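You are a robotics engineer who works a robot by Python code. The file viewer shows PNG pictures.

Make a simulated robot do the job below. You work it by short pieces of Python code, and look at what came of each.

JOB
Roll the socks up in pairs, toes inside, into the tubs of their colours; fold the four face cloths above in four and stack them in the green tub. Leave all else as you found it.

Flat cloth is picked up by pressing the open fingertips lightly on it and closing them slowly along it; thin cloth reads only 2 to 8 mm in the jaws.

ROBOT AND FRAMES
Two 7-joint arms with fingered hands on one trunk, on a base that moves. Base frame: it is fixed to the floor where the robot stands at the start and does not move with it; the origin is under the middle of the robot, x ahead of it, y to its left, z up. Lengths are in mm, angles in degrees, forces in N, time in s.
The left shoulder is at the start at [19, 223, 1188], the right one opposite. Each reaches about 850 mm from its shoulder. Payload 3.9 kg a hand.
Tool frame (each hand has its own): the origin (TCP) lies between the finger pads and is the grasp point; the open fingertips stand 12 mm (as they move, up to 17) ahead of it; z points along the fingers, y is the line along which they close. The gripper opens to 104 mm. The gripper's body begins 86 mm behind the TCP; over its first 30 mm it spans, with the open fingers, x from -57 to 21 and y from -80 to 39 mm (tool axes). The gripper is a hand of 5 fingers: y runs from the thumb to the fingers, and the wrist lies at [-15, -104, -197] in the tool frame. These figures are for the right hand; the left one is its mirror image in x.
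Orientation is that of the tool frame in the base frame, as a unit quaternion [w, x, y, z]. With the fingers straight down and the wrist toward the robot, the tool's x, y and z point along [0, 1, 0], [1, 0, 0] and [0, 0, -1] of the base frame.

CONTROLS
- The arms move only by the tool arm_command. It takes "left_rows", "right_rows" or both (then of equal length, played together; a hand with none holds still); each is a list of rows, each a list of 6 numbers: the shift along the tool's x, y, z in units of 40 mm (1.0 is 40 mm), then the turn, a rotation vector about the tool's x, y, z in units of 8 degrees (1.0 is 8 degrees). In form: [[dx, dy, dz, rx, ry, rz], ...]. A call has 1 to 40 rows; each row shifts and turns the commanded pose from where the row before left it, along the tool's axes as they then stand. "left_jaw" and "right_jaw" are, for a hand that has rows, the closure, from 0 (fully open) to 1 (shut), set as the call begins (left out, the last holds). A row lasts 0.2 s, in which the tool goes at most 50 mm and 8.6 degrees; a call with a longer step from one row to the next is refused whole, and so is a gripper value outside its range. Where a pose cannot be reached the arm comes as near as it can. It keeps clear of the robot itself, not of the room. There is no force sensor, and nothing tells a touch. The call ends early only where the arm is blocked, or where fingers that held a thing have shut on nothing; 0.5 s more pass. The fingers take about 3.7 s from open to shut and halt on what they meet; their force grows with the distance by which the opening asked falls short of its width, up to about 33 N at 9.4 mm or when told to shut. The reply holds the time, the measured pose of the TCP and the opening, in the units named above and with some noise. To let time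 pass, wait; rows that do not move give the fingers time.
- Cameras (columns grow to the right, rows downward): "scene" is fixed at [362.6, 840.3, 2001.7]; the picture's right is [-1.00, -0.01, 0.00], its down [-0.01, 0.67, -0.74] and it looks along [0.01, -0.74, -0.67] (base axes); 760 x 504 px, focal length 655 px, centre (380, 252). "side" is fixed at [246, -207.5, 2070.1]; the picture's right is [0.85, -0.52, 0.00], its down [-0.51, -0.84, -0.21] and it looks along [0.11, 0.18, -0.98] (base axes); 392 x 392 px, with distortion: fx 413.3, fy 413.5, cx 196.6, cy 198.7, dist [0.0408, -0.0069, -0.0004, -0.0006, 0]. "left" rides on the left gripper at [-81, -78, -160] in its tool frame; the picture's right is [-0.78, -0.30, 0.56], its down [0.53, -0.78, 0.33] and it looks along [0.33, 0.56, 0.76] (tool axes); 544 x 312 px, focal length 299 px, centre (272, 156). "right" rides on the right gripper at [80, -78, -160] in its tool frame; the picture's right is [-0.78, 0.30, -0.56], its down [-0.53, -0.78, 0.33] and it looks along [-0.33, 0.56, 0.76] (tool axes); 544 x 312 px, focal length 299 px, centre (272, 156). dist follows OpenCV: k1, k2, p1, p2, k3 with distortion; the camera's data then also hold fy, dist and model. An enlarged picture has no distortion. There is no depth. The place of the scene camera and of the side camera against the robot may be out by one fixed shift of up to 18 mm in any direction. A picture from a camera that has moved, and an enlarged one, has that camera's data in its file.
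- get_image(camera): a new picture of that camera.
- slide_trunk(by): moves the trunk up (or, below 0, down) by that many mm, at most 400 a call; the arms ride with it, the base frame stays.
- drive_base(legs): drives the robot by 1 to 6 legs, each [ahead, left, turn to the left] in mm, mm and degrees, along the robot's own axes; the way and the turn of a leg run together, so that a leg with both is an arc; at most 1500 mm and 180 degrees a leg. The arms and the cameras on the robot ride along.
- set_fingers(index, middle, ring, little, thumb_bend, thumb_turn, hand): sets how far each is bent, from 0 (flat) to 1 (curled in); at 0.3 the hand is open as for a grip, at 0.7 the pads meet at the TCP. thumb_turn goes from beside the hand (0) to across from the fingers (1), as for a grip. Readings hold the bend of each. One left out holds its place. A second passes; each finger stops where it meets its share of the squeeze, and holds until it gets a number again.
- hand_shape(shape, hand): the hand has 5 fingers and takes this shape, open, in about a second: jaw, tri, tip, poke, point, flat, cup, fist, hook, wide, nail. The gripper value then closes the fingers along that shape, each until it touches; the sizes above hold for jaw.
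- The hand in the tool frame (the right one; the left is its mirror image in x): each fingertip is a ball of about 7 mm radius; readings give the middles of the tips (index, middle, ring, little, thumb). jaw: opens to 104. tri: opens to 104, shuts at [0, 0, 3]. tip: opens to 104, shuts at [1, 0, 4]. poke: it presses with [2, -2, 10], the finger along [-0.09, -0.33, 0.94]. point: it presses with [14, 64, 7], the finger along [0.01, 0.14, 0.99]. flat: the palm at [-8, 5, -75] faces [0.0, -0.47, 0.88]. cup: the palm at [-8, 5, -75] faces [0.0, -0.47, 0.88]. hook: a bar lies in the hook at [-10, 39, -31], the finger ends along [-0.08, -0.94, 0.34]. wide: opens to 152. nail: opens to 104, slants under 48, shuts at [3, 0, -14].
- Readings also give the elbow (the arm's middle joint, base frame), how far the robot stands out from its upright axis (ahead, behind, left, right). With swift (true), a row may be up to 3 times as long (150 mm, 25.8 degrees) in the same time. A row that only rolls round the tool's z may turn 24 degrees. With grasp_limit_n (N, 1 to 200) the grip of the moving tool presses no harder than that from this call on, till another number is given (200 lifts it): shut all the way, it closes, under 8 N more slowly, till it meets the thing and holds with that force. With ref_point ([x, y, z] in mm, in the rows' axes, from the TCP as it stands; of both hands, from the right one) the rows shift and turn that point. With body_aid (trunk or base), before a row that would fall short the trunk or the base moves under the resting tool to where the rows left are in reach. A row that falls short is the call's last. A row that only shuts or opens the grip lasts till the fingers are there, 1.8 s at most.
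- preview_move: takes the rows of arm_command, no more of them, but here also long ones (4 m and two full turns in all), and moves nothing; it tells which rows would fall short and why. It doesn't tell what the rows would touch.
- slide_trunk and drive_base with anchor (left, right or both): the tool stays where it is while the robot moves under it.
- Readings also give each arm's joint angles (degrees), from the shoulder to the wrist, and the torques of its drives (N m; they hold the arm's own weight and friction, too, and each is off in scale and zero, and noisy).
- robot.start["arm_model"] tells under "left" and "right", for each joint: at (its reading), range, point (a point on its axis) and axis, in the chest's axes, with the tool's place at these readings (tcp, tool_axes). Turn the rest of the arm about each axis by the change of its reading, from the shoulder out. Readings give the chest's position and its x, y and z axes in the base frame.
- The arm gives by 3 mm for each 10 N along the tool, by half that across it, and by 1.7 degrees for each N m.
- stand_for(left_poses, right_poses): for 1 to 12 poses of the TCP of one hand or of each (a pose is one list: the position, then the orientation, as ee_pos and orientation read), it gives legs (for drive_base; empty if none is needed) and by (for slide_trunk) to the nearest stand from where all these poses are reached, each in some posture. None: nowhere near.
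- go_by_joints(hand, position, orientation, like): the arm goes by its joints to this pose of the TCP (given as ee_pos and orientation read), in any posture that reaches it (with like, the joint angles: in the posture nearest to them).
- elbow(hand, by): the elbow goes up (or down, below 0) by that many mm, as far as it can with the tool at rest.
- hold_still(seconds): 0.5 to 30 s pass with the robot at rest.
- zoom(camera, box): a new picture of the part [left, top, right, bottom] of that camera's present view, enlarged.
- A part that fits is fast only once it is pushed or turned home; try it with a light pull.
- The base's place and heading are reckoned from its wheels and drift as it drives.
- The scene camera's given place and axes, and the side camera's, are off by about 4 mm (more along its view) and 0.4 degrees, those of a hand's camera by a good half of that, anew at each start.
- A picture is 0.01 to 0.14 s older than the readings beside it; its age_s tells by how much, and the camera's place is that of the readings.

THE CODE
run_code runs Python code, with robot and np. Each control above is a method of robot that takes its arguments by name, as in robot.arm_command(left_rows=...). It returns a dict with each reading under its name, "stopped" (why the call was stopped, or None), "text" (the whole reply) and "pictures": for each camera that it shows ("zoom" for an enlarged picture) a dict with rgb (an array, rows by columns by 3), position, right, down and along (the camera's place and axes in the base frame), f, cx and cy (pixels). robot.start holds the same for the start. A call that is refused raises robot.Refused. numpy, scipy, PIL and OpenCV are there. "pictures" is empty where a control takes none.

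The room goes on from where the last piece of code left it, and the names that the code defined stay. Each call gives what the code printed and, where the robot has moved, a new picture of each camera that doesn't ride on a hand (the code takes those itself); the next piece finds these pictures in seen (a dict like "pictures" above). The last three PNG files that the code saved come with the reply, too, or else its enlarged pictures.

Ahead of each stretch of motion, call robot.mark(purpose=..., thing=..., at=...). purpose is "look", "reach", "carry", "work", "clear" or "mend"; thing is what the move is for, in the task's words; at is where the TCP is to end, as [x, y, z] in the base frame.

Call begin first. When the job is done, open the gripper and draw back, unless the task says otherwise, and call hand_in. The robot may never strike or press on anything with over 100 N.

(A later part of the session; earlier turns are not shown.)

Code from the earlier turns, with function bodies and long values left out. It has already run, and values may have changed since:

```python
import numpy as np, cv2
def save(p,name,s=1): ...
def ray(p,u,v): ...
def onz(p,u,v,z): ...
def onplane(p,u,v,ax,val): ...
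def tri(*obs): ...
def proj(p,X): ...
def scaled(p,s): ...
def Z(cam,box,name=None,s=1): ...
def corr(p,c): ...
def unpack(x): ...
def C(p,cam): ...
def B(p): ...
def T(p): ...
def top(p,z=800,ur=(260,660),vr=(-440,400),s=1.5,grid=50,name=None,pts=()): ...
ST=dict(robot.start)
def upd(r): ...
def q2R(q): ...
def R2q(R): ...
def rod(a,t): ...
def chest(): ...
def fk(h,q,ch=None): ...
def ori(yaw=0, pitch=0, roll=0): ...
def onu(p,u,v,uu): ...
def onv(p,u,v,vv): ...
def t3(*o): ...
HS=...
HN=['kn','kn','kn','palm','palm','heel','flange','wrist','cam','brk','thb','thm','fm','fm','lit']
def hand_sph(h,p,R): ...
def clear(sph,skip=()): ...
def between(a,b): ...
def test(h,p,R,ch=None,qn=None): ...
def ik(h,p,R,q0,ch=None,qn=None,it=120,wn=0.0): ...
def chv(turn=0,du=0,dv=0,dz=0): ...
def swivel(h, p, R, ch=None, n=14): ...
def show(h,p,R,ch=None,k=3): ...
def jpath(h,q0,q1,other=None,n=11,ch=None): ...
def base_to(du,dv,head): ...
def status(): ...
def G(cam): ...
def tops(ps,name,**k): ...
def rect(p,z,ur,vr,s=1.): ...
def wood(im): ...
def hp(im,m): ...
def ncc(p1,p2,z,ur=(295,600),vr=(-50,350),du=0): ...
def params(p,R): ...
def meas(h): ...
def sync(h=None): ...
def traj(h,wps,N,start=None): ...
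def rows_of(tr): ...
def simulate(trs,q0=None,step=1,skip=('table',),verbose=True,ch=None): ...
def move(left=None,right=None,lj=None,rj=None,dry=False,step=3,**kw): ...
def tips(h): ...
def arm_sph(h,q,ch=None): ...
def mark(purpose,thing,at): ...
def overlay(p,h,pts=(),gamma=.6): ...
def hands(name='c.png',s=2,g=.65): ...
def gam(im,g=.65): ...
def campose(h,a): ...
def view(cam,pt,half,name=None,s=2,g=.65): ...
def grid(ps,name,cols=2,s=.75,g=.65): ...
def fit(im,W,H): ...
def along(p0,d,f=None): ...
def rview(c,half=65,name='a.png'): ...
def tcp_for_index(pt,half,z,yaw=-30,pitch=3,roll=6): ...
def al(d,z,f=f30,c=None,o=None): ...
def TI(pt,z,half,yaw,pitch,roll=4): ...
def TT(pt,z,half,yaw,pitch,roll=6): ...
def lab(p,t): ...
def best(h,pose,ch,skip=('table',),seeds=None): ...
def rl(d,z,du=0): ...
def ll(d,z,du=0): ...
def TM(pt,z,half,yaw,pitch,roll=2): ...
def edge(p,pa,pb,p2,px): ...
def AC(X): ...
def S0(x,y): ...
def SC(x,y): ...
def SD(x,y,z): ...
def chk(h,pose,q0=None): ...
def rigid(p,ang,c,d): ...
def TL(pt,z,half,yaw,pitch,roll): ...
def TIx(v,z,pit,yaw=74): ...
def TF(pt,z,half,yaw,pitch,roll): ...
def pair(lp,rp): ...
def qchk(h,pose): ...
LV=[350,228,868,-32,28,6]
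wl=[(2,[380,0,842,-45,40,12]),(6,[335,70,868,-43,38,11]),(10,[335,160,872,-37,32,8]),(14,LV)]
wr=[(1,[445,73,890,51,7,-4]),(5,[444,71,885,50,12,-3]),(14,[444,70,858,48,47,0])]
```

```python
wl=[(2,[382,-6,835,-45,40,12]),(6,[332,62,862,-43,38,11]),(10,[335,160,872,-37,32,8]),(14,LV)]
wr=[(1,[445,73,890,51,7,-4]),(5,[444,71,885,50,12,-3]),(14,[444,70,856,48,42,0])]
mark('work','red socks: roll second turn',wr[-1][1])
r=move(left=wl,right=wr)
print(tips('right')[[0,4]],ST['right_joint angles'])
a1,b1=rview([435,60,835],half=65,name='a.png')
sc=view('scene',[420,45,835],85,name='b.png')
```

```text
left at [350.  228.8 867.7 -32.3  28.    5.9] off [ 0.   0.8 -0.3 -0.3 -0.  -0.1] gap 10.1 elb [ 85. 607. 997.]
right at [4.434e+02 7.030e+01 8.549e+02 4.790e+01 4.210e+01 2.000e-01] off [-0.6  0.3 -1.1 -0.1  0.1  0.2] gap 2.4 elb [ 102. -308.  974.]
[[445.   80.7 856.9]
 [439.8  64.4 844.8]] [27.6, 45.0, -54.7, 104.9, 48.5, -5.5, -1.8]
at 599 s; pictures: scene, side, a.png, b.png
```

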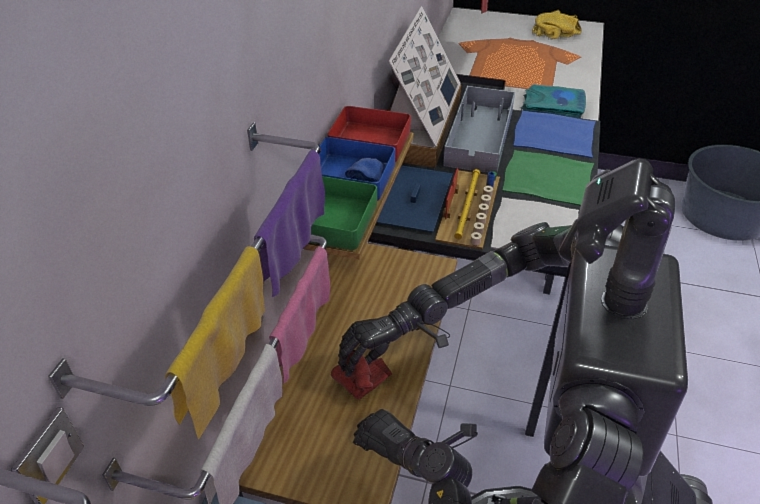

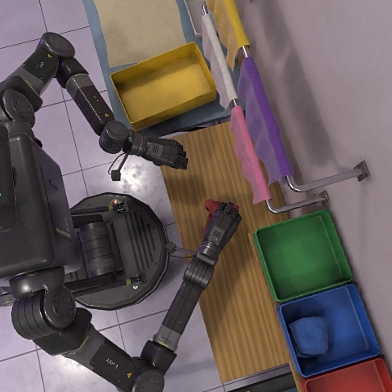

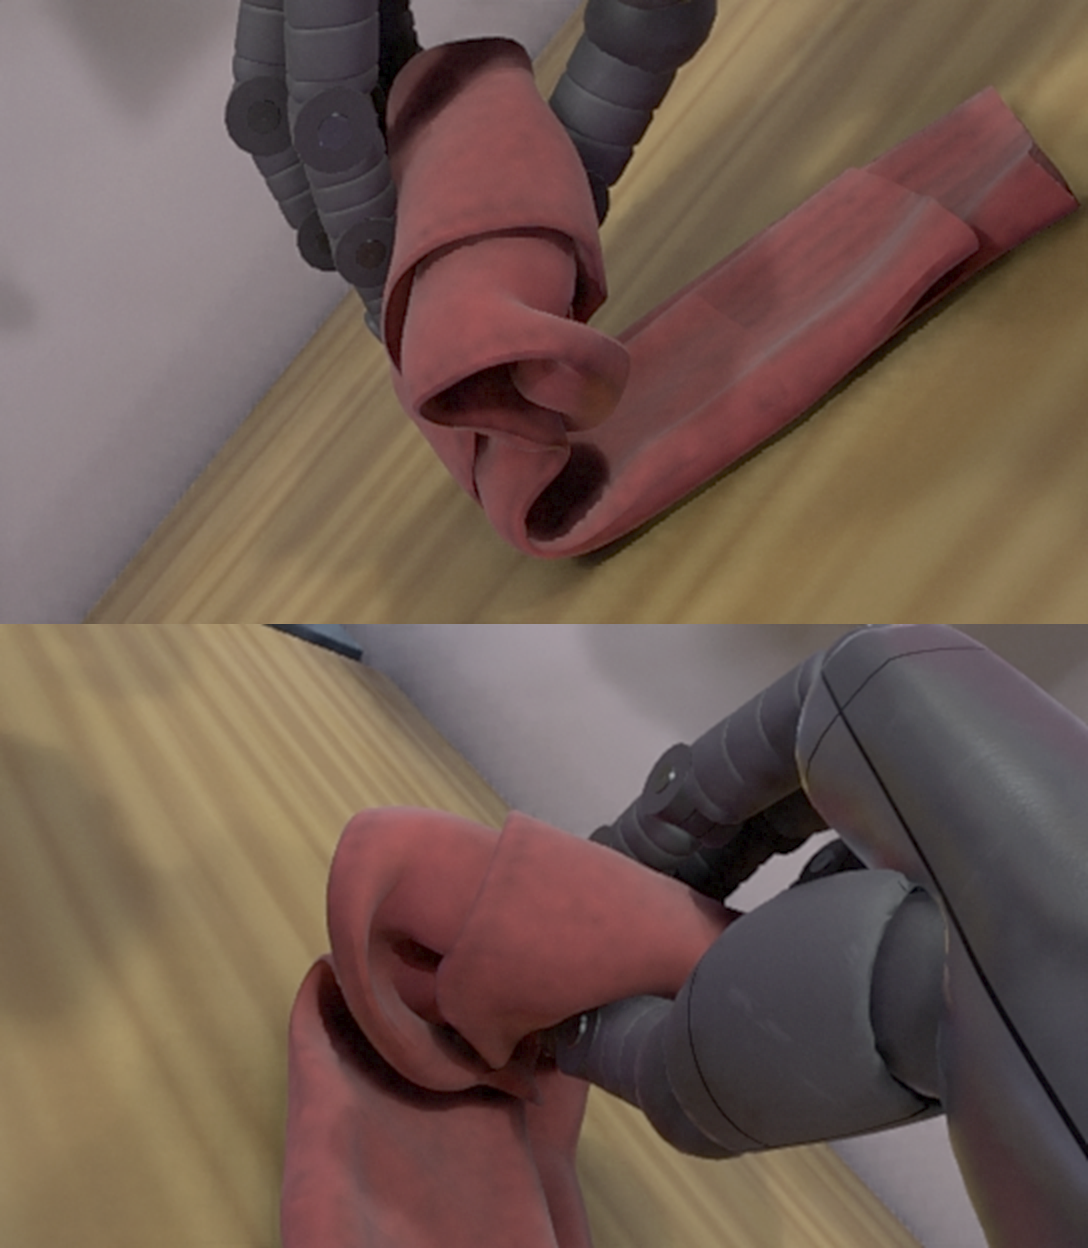

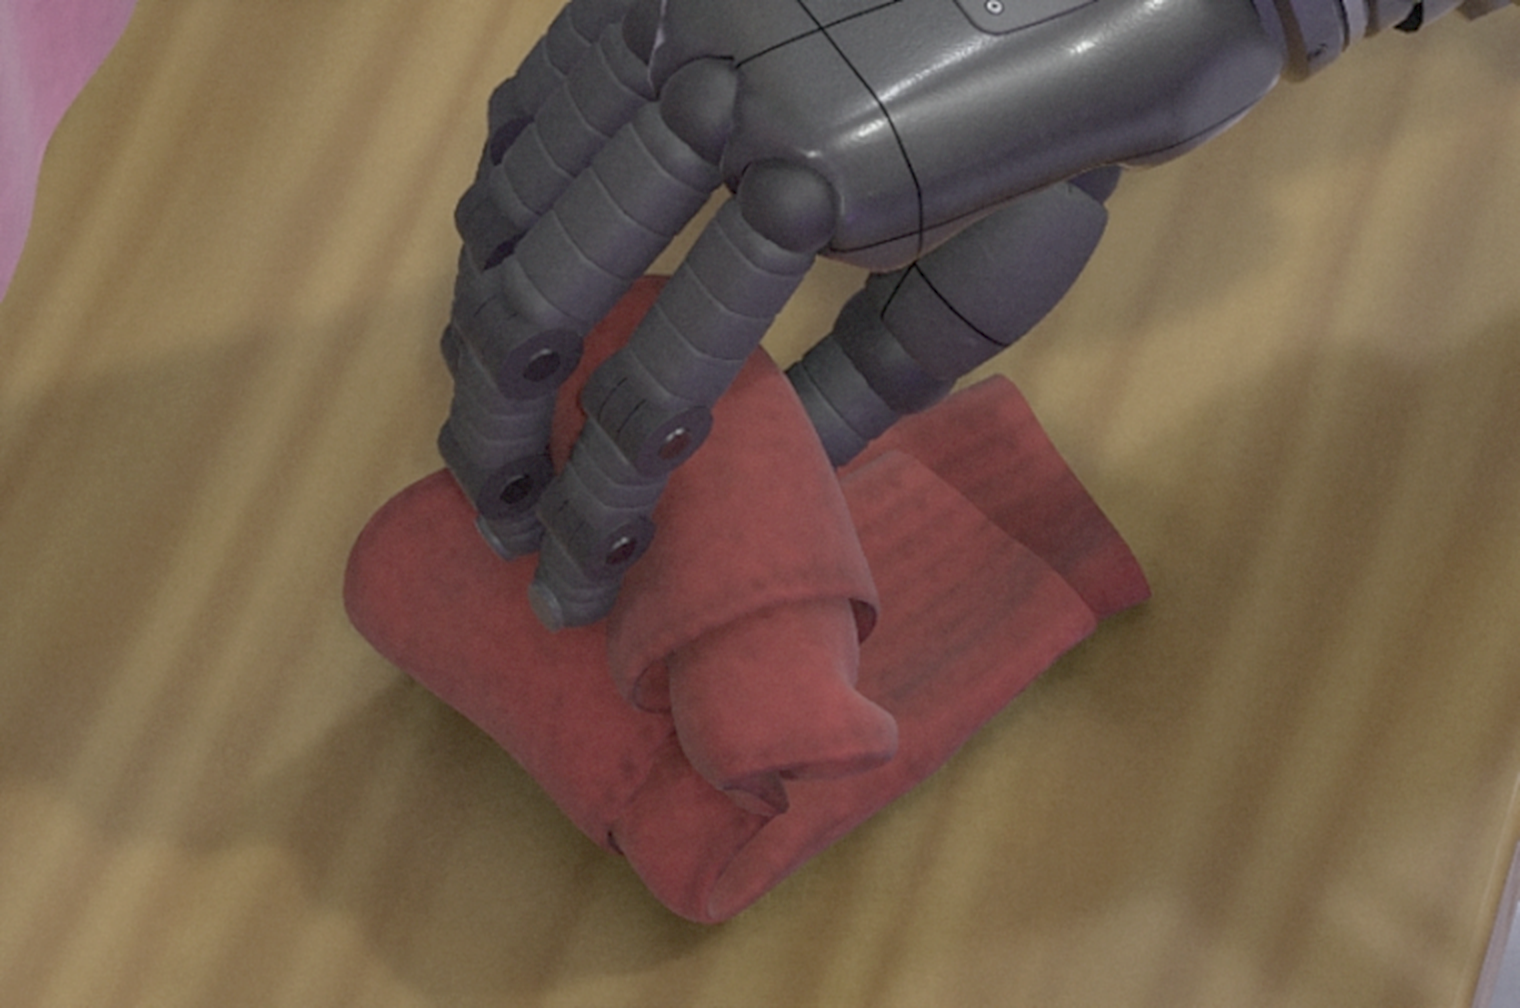

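```python
mark('reach','red socks: hold the roll down',[415,85,835])
r=upd(robot.hand_shape(shape='poke',hand='left'))
p=meas('left');R=T(ori(*p[3:]).T).T
print(((tips('left')-p[:3])@R).round(1))
def TP(pt,z,yaw,pitch,roll=0):
    R=T(ori(yaw,pitch,roll).T).T;p=np.array([pt[0],pt[1],z])-R@PK;return list(p)+[yaw,pitch,roll]
PK=((tips('left')-p[:3])@R)[0]
RD=[440,65,824,48,43,0]
qr,er,sr,cr=qchk('right',RD);print(clear(sr,())[:3])
e8=np.array([-np.cos(np.radians(48)),-np.sin(np.radians(48))]);n8=np.array([-np.sin(np.radians(48)),np.cos(np.radians(48))])
pin=np.array(RD[:2])+6*e8+28*n8;print(pin)
for ly in (-45,-60,-75):
  for lpit in (35,45):
    for lr in (0,12):
      lp=TP(pin,820,ly,lpit,lr);ql,el,sl,cl=qchk('left',lp);print(ly,lpit,lr,ql.round().astype(int),cl[:2],between(sl,sr))
```

```text
[[ -1.    7.    5. ]
 [  8.2  -3.3 -42. ]
 [ 25.5  -6.6 -51.2]
 [ 37.8  -8.9 -57. ]
 [-13.2   0.9 -38. ]]
[(2, 'table', 'thm'), (119, 'lowcloth', 'kn'), (144, 'rtable', 'elb')]
[415.17716125  79.27678803]
-45 35 0 [ 35  31 -71 105 -11 -27  56] [(-1, 'tray', 'fore'), (58, 'ltable', 'fore')] (-5, 'fm', 'fm')
-45 35 12 [ 31  27 -71 108 -24 -40  55] [(11, 'tray', 'fore'), (47, 'ltable', 'elb')] (-8, 'fm', 'kn')
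-45 45 0 [ 23  28 -61 102 -35 -14  67] [(6, 'tray', 'fore'), (24, 'ltable', 'fore')] (1, 'fm', 'kn')
-45 45 12 [ 21  25 -64 104 -47 -28  68] [(27, 'ltable', 'fore'), (34, 'tray', 'fore')] (-4, 'fm', 'kn')
-60 35 0 [ 48  35 -83  99   6  -9  48] [(12, 'tray', 'fore'), (73, 'ltable', 'fore')] (-12, 'fm', 'fm')
-60 35 12 [ 39  32 -76 104 -11 -22  48] [(2, 'tray', 'fore'), (64, 'ltable', 'fore')] (-12, 'fm', 'fm')
-60 45 0 [ 34  33 -69  95 -17   3  59] [(-28, 'tray', 'fore'), (32, 'ltable', 'fore')] (-4, 'fm', 'fm')
-60 45 12 [ 25  30 -63 100 -34  -8  61] [(-8, 'tray', 'fore'), (25, 'ltable', 'fore')] (-1, 'fm', 'kn')
-75 35 0 [  67   32 -104   89   18   13   46] [(31, 'tray', 'fore'), (81, 'ltable', 'fore')] (-18, 'fm', 'fm')
-75 35 12 [ 53  35 -89  97   4  -2  41] [(18, 'tray', 'fore'), (76, 'ltable', 'fore')] (-14, 'fm', 'fm')
-75 45 0 [ 50  33 -84  84  -5  22  56] [(-11, 'tray', 'fore'), (39, 'ltable', 'fore')] (-11, 'fm', 'fm')
-75 45 12 [ 37  33 -71  92 -18  10  53] [(-27, 'tray', 'fore'), (33, 'ltable', 'fore')] (-6, 'fm', 'fm')
at 600 s; pictures: scene, side
```

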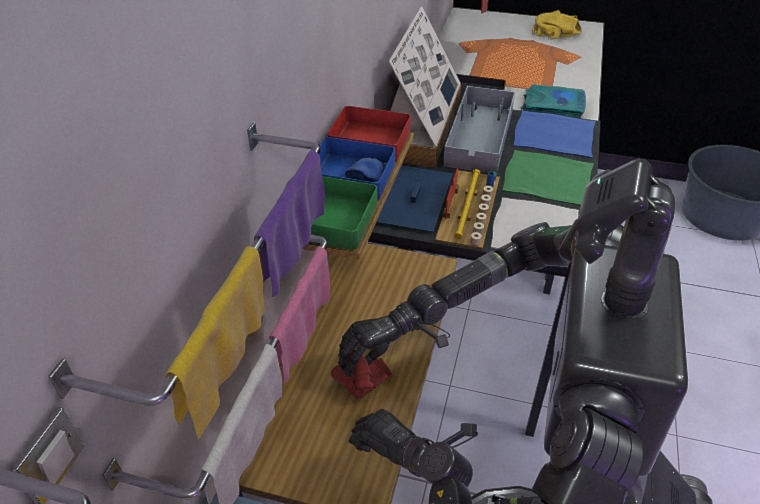

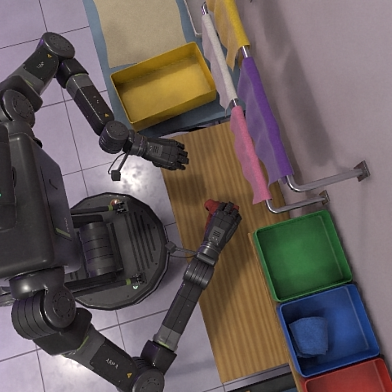

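```python
LH=TP(pin+14*n8,872,-42,45,12)
wl=[(5,[375,160,885,-37,38,9]),(9,LH)]
wr=[(5,RD)]
trs={'left':traj('left',wl,9),'right':traj('right',wr,9)};simulate(trs,step=3)
mark('work','red socks: roll second turn',RD)
r=move(left=wl,right=wr)
print(tips('right')[[0,1,2,4]],tips('left')[0]);status()
a1,b1=rview([425,65,835],half=65,name='a.png')
sc=view('scene',[425,65,835],85,name='b.png')
```

```text
0 l [ 26  52 -66 134 -13 -52  59] e0 [(68, 'tray', 'fore'), (112, 'ltable', 'thm')] | r [ 28  45 -55 105  49  -5  -2] e0 [(86, 'lowcloth', 'kn'), (132, 'shelf', 'heel')] | (125, 'fm', 'fm')
 3 l [ 26  46 -66 132 -19 -51  58] e0 [(61, 'tray', 'fore'), (108, 'ltable', 'elb')] | r [ 29  46 -59 102  49   0  -2] e0 [(107, 'lowcloth', 'kn'), (144, 'rtable', 'elb')] | (102, 'fm', 'fm')
 6 l [ 26  37 -67 124 -28 -47  59] e0 [(42, 'tray', 'fore'), (76, 'ltable', 'elb')] | r [ 29  46 -61 100  49   3  -2] e0 [(119, 'lowcloth', 'kn'), (144, 'rtable', 'elb')] | (65, 'fm', 'kn')
 9 l [ 25  28 -67 115 -38 -40  62] e0 [(33, 'tray', 'fore'), (54, 'ltable', 'fore')] | r [ 29  46 -61 100  49   3  -2] e0 [(119, 'lowcloth', 'kn'), (144, 'rtable', 'elb')] | (22, 'fm', 'kn')
left at [398.7  94.4 870.3 -42.2  44.9  12.3] off [ 0.4  0.1 -0.4 -0.2 -0.1  0.3] gap 0.0 elb [113. 500. 918.]
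right at [4.394e+02 6.520e+01 8.230e+02 4.800e+01 4.320e+01 1.000e-01] off [-0.6  0.2 -1.  -0.   0.2  0.1] gap 2.4 elb [ 103. -309.  975.]
[[440.9  75.5 825.2]
 [453.2  64.2 825.5]
 [460.7  46.8 823.8]
 [435.9  59.4 812.8]] [400.2  91.1 868.9]
left tcp [398.7  94.4 870.3] gap 0.0 q [ 25  29 -67 115 -38 -40  62] elb [113. 500. 918.] [(32, 'tray', 'fore'), (47, 'table', 'thm'), (55, 'ltable', 'fore')]
right tcp [439.4  65.2 823. ] gap 2.4 q [ 28  46 -60 100  48   3  -2] elb [ 103. -309.  975.] [(1, 'table', 'thm'), (120, 'lowcloth', 'kn'), (142, 'rtable', 'elb')]
t 603.3 base [-31.3 136.6] -15.6 chest z 1187.8 stopped None
at 603 s; pictures: scene, side, a.png, b.png
```

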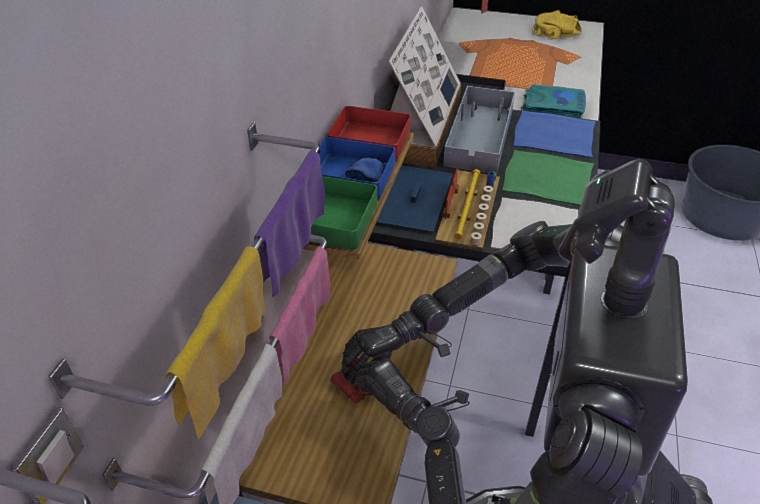

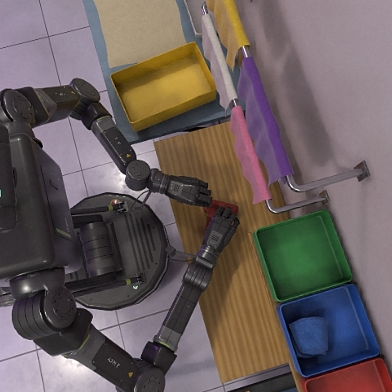

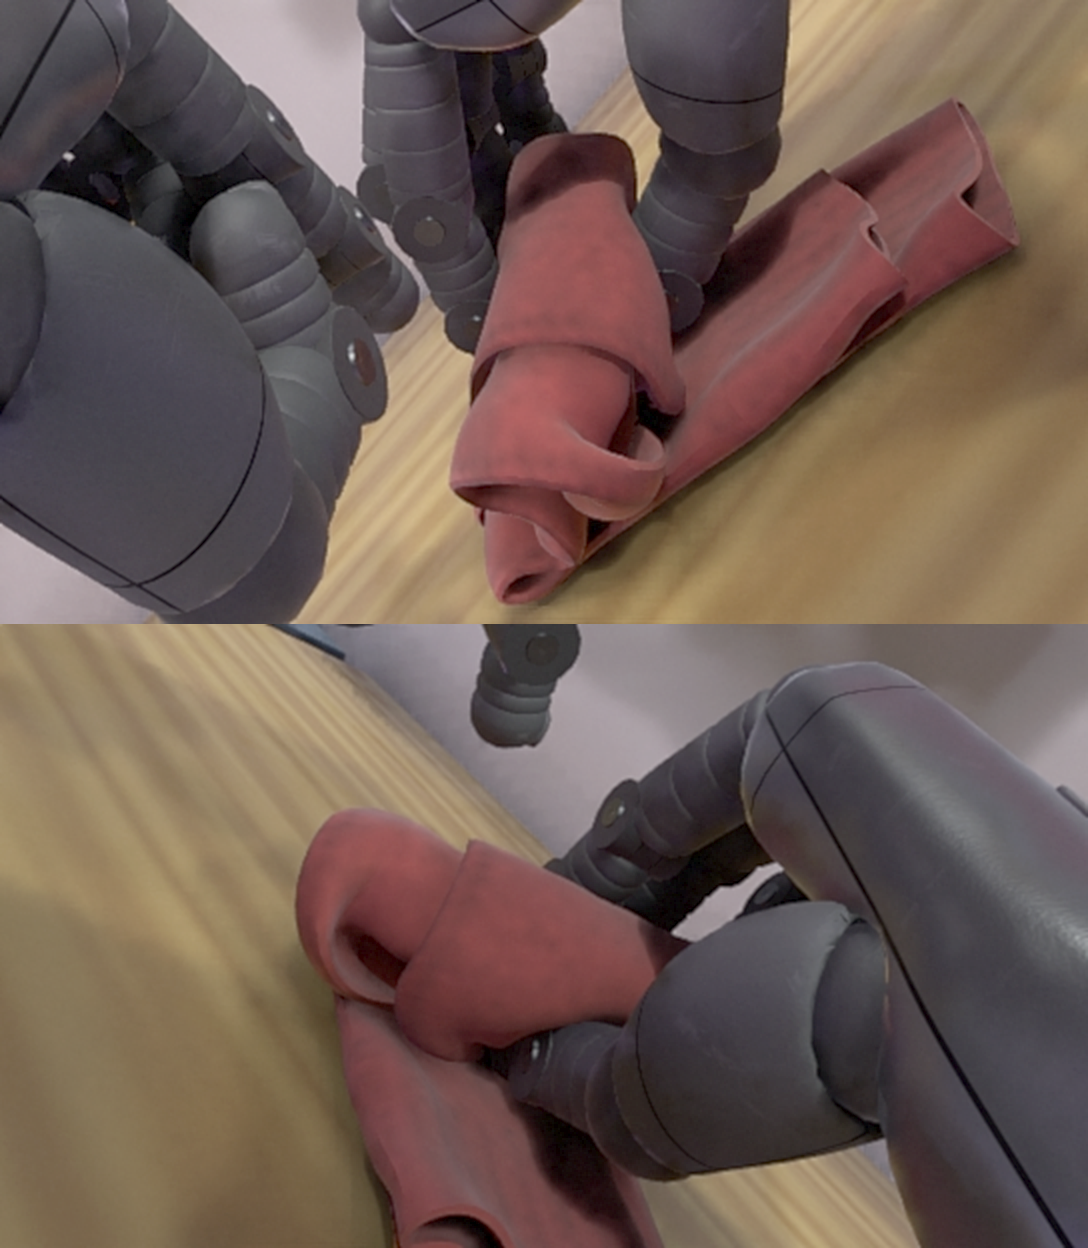

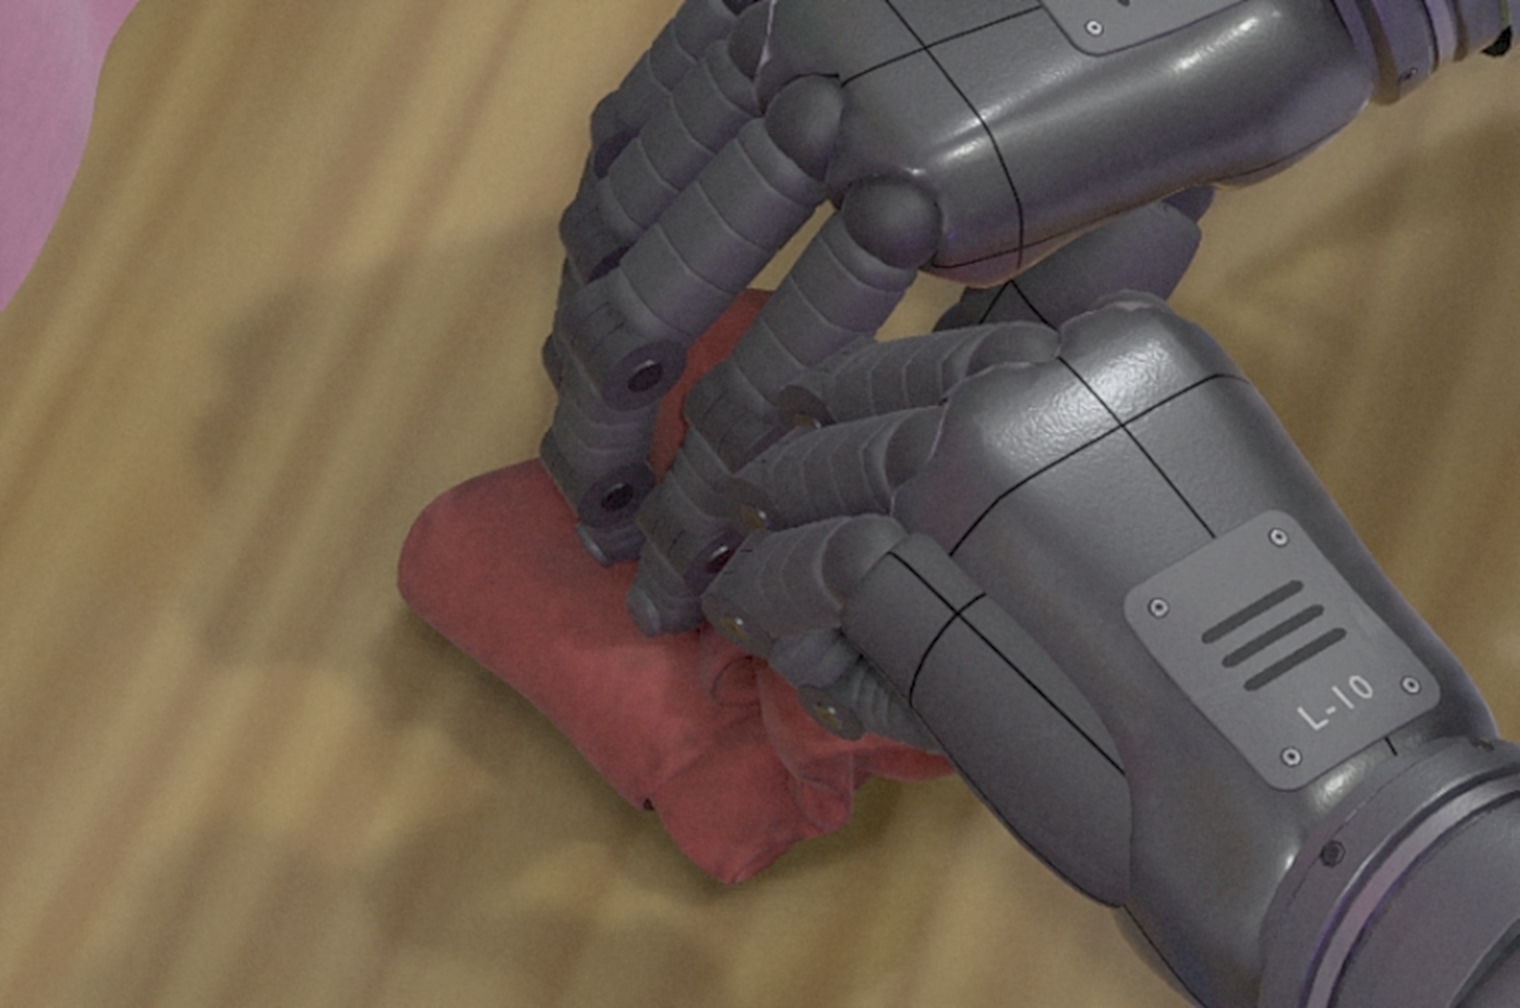

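```python
P0=meas('right')[:2]
def xl(p): p=np.array(p);return np.round([(p[:2]-P0)@e8,(p[:2]-P0)@n8,p[2]])
for nm,p,z in (('fold far',(400,590),812),('fold mid',(520,690),812),('foldA near',(650,803),808),('foldB near',(735,880),805)): print(nm,xl(T(onz(sc,*p,z))))
print('nose near',xl(t3((a1,682,405),(b1,400,1015-624))[0]))
print('A edge back',xl(t3((a1,472,385),(b1,470,843-624))[0]))
for nm,p,z in (('Bcuff far',(825,172),808),('Bcuff near',(903,300),804),('Acuff far',(958,100),806),('Acuff near',(1018,245),802),('edge1',(760,430),802),('edge2',(840,360),802)): print(nm,xl(T(onz(a1,*p,z))))
sd=view('side',[420,60,825],75,name='c.png',g=.55)
```

```text
fold far [-44. -23. 812.]
fold mid [-37.   6. 812.]
foldA near [-28.  35. 808.]
foldB near [-23.  54. 805.]
nose near [ 28.  31. 814.]
A edge back [  0.  33. 841.]
Bcuff far [ 61. -31. 808.]
Bcuff near [ 68.  21. 804.]
Acuff far [ 92. -29. 806.]
Acuff near [ 89.  21. 802.]
edge1 [ 36.  32. 802.]
edge2 [ 54.  25. 802.]
at 603 s; pictures: c.png
```

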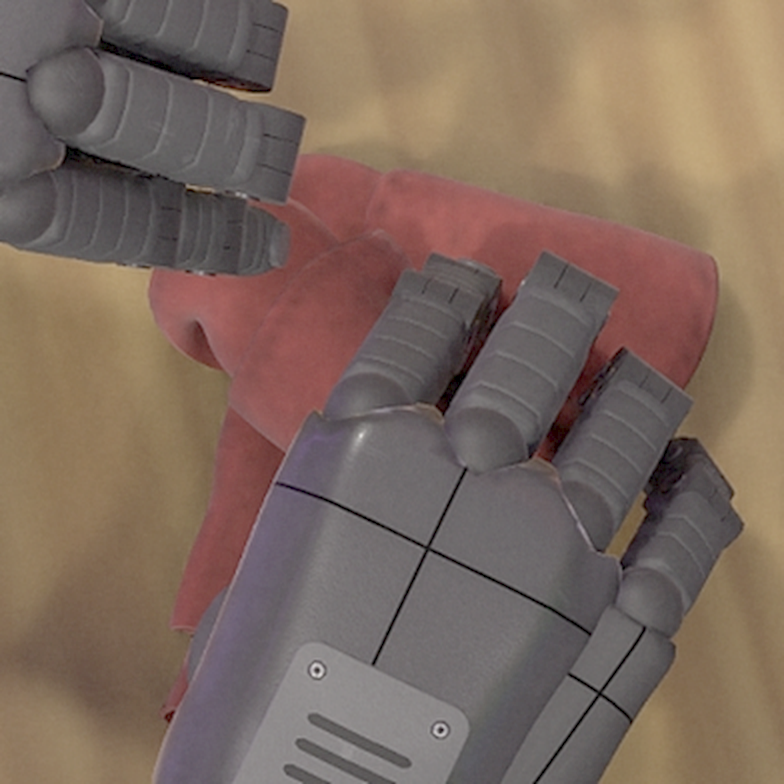

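```python
RU=[440,65,825,48,20,10]
qr,er,sr,cr=qchk('right',RU);print(cr[:2])
for x,l in ((58,13),(80,9)):
  for ly,lpit,lr in ((-42,45,12),(-42,45,0),(-42,50,8),(-50,48,10)):
      lp=TP(P0+x*e8+l*n8,810,ly,lpit,lr);ql,el,sl,cl=qchk('left',lp);print(x,l,ly,lpit,lr,ql.round().astype(int),clear(sl,())[:3],between(sl,sr))
print([(n,h.round().tolist()) for n,h in zip(HN,HS)])
```

```text
[(88, 'shelf', 'wrist'), (90, 'lowcloth', 'heel')]
58 13 -42 45 12 [ 19  17 -68 101 -54 -37  69] [(-11, 'table', 'thm'), (40, 'ltable', 'fore'), (67, 'tray', 'fore')] (-6, 'fm', 'thb')
58 13 -42 45 0 [ 21  21 -66 101 -45 -24  73] [(-11, 'table', 'thm'), (27, 'ltable', 'fore'), (43, 'tray', 'fore')] (-4, 'fm', 'thb')
58 13 -42 50 8 [ 14  17 -63  98 -67 -27  81] [(-11, 'table', 'thm'), (45, 'ltable', 'fore'), (78, 'tray', 'fore')] (-1, 'fm', 'thb')
58 13 -50 48 10 [ 18  20 -64  99 -58 -21  76] [(-11, 'table', 'thm'), (28, 'ltable', 'fore'), (53, 'tray', 'fore')] (-2, 'fm', 'thb')
80 9 -42 45 12 [ 18  14 -69 100 -55 -39  68] [(-11, 'table', 'thm'), (48, 'ltable', 'fore'), (77, 'tray', 'fore')] (-3, 'fm', 'thb')
80 9 -42 45 0 [ 21  19 -67 100 -46 -26  72] [(-11, 'table', 'thm'), (33, 'ltable', 'fore'), (54, 'tray', 'fore')] (-5, 'fm', 'thb')
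80 9 -42 50 8 [ 14  15 -65  98 -67 -29  80] [(-11, 'table', 'thm'), (53, 'ltable', 'fore'), (88, 'tray', 'fore')] (1, 'fm', 'thb')
80 9 -50 48 10 [ 18  18 -66  99 -58 -23  75] [(-11, 'table', 'thm'), (37, 'ltable', 'fore'), (65, 'tray', 'fore')] (-2, 'fm', 'thb')
[('kn', [10.0, 20.0, -70.0, 18.0]), ('kn', [-15.0, 20.0, -70.0, 18.0]), ('kn', [-42.0, 18.0, -72.0, 18.0]), ('palm', [3.0, -20.0, -105.0, 24.0]), ('palm', [-36.0, -20.0, -105.0, 24.0]), ('heel', [-15.0, -45.0, -130.0, 36.0]), ('flange', [-15.0, -70.0, -154.0, 38.0]), ('wrist', [-15.0, -104.0, -197.0, 44.0]), ('cam', [86.0, -88.0, -172.0, 23.0]), ('brk', [45.0, -80.0, -165.0, 13.0]), ('thb', [5.0, -50.0, -75.0, 18.0]), ('thm', [0.0, -55.0, -35.0, 11.0]), ('fm', [6.0, 48.0, -35.0, 11.0]), ('fm', [-28.0, 48.0, -38.0, 11.0]), ('lit', [-43.0, 48.0, -45.0, 10.0])]
at 603 s; pictures: none, as the robot has not moved
```

```python
LP=TP(P0+58*e8+13*n8,810,-42,42,8)
wl=[(3,TP(P0+45*e8+42*n8,868,-42,44,10)),(6,TP(P0+58*e8+20*n8,834,-42,42,8)),(9,LP)]
wr=[(4,RU)]
trs={'left':traj('left',wl,9),'right':traj('right',wr,9)};simulate(trs,step=3)
mark('work','red socks: pin the leg to tighten the roll',LP)
r=move(left=wl,right=wr)
print(tips('right')[[0,4]],tips('left')[0])
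a1,b1=rview([415,45,830],half=70,name='a.png')
sc=view('scene',[420,55,835],85,name='b.png')
```

```text
0 l [ 25  28 -67 115 -38 -41  62] e0 [(32, 'tray', 'fore'), (54, 'ltable', 'fore')] | r [ 29  46 -61 100  49   3  -2] e0 [(119, 'lowcloth', 'kn'), (143, 'rtable', 'elb')] | (22, 'fm', 'kn')
 3 l [ 24  25 -70 116 -38 -44  60] e0 [(47, 'tray', 'fore'), (50, 'ltable', 'elb')] | r [ 54  48 -82 100  67 -14   3] e0 [(99, 'lowcloth', 'heel'), (101, 'shelf', 'wrist')] | (19, 'fm', 'palm')
 6 l [ 24  21 -70 108 -38 -40  62] e0 [(40, 'ltable', 'fore'), (44, 'tray', 'fore')] | r [ 58  47 -84  99  73 -17   1] e0 [(88, 'shelf', 'wrist'), (90, 'lowcloth', 'heel')] | (-2, 'fm', 'thb')
 9 l [ 22  19 -70 102 -43 -36  66] e0 [(34, 'ltable', 'fore'), (49, 'tray', 'fore')] | r [ 58  47 -84  99  73 -17   1] e0 [(88, 'shelf', 'wrist'), (90, 'lowcloth', 'heel')] | (-8, 'fm', 'thb')
left at [384.3  37.4 810.6 -42.2  42.    8. ] off [-0.4  0.8  1.5 -0.2 -0.  -0. ] gap 0.0 elb [109. 451. 897.]
right at [439.7  64.9 824.2  48.   20.1   9.8] off [-0.3 -0.1 -0.8  0.   0.1 -0.2] gap 2.4 elb [ 178. -313. 1047.]
[[440.6  75.6 823.8]
 [433.5  56.9 817.2]] [385.2  33.1 809.8]
at 606 s; pictures: scene, side, a.png, b.png
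```

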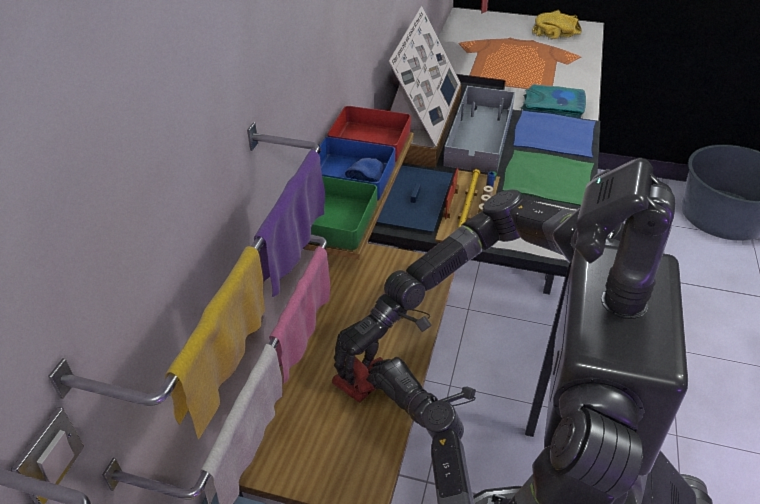

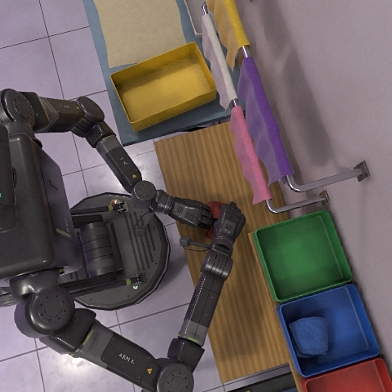

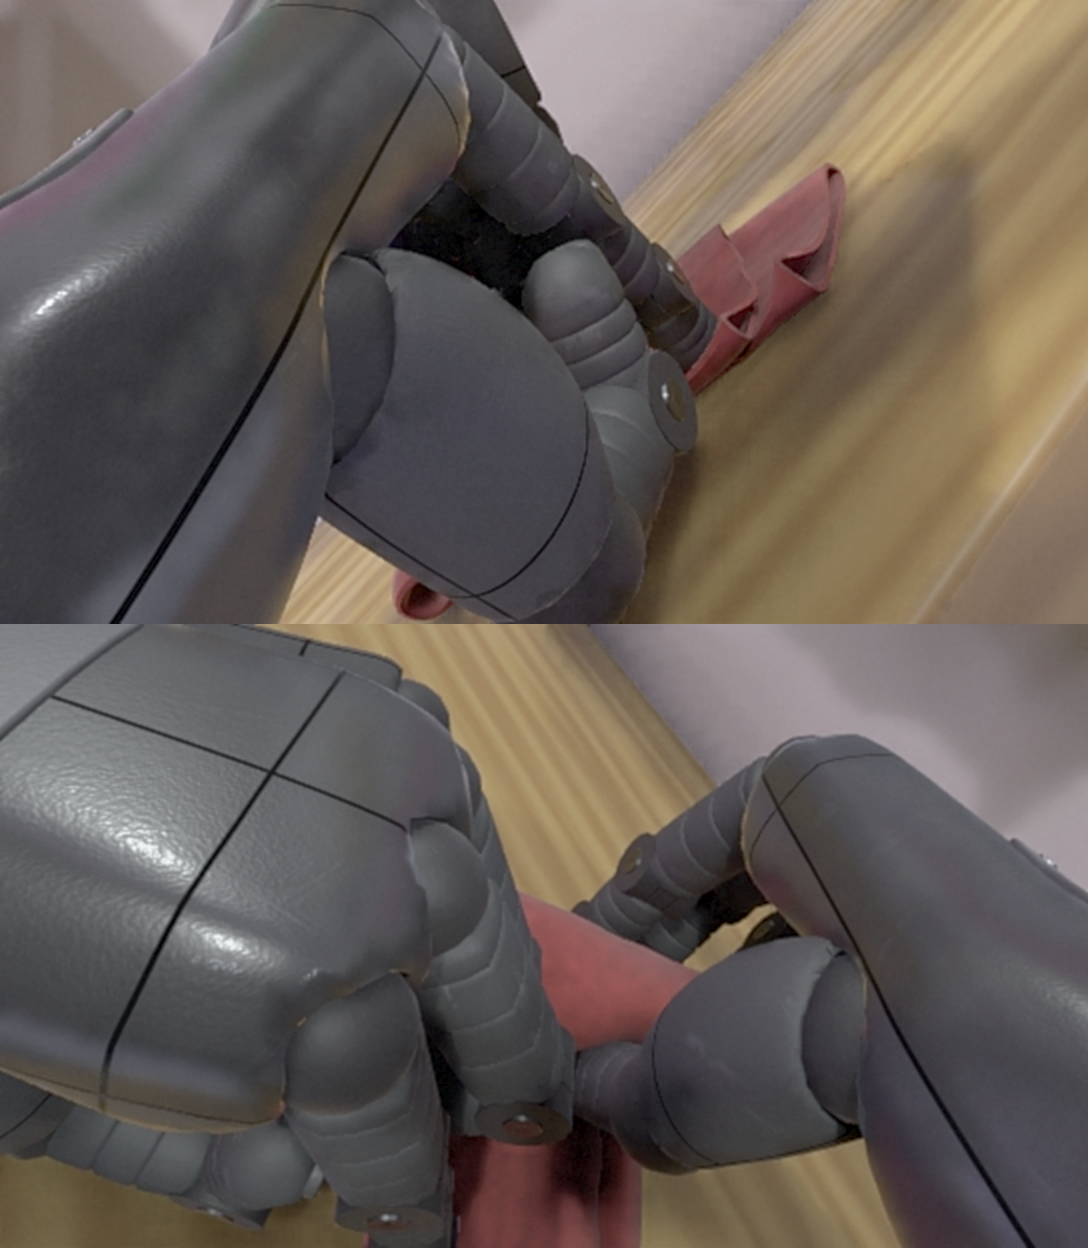

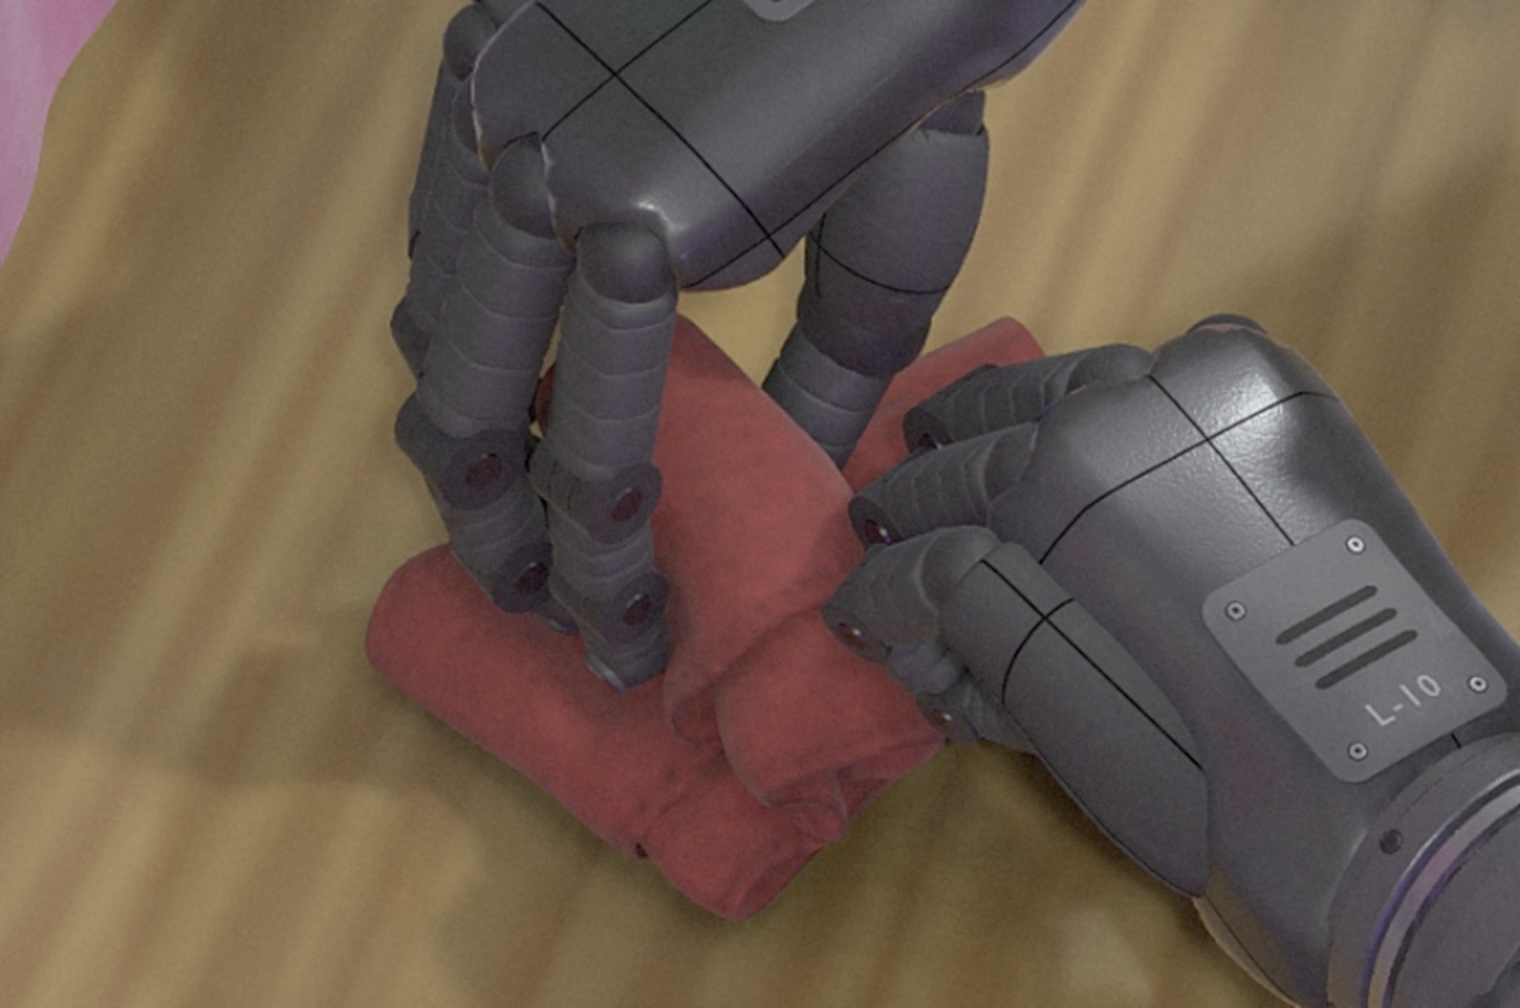

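```python
def PX(x,l=0): return list(P0+x*e8+l*n8)
wr=[(2,PX(-6)+[831,48,22,8]),(6,PX(-38)+[832,48,28,5]),(8,PX(-38)+[821,48,31,3])]
simulate({'right':traj('right',wr,8)},step=4)
mark('work','red socks: tighten the roll',wr[-1][1])
r=move(right=wr)
print(tips('right')[[0,4]],tips('left')[0])
a1,b1=rview([450,80,830],half=65,name='a.png')
sc=view('scene',[440,75,830],80,name='b.png')
sd=view('side',[440,75,825],75,name='c.png',g=.55)
```

```text
0 r [ 55  47 -81  99  73 -19  -1] e0 [(88, 'shelf', 'wrist'), (90, 'lowcloth', 'heel')] | (-8, 'fm', 'thb')
 4 r [ 51  44 -76  99  59 -17   7] e0 [(84, 'lowcloth', 'heel'), (93, 'shelf', 'wrist')] | (-7, 'fm', 'thb')
 8 r [ 43  41 -69  97  48 -13   8] e0 [(101, 'lowcloth', 'heel'), (110, 'wall', 'lit')] | (-7, 'fm', 'thb')
right at [463.6  93.  822.7  47.9  31.2   3.1] off [-1.2 -0.4  1.7 -0.1  0.2  0.1] gap 2.6 elb [ 160. -289.  995.]
[[465.1 103.6 823.3]
 [459.3  86.8 814.5]] [384.9  33.8 809.8]
at 608 s; pictures: scene, side, a.png, b.png, c.png
```

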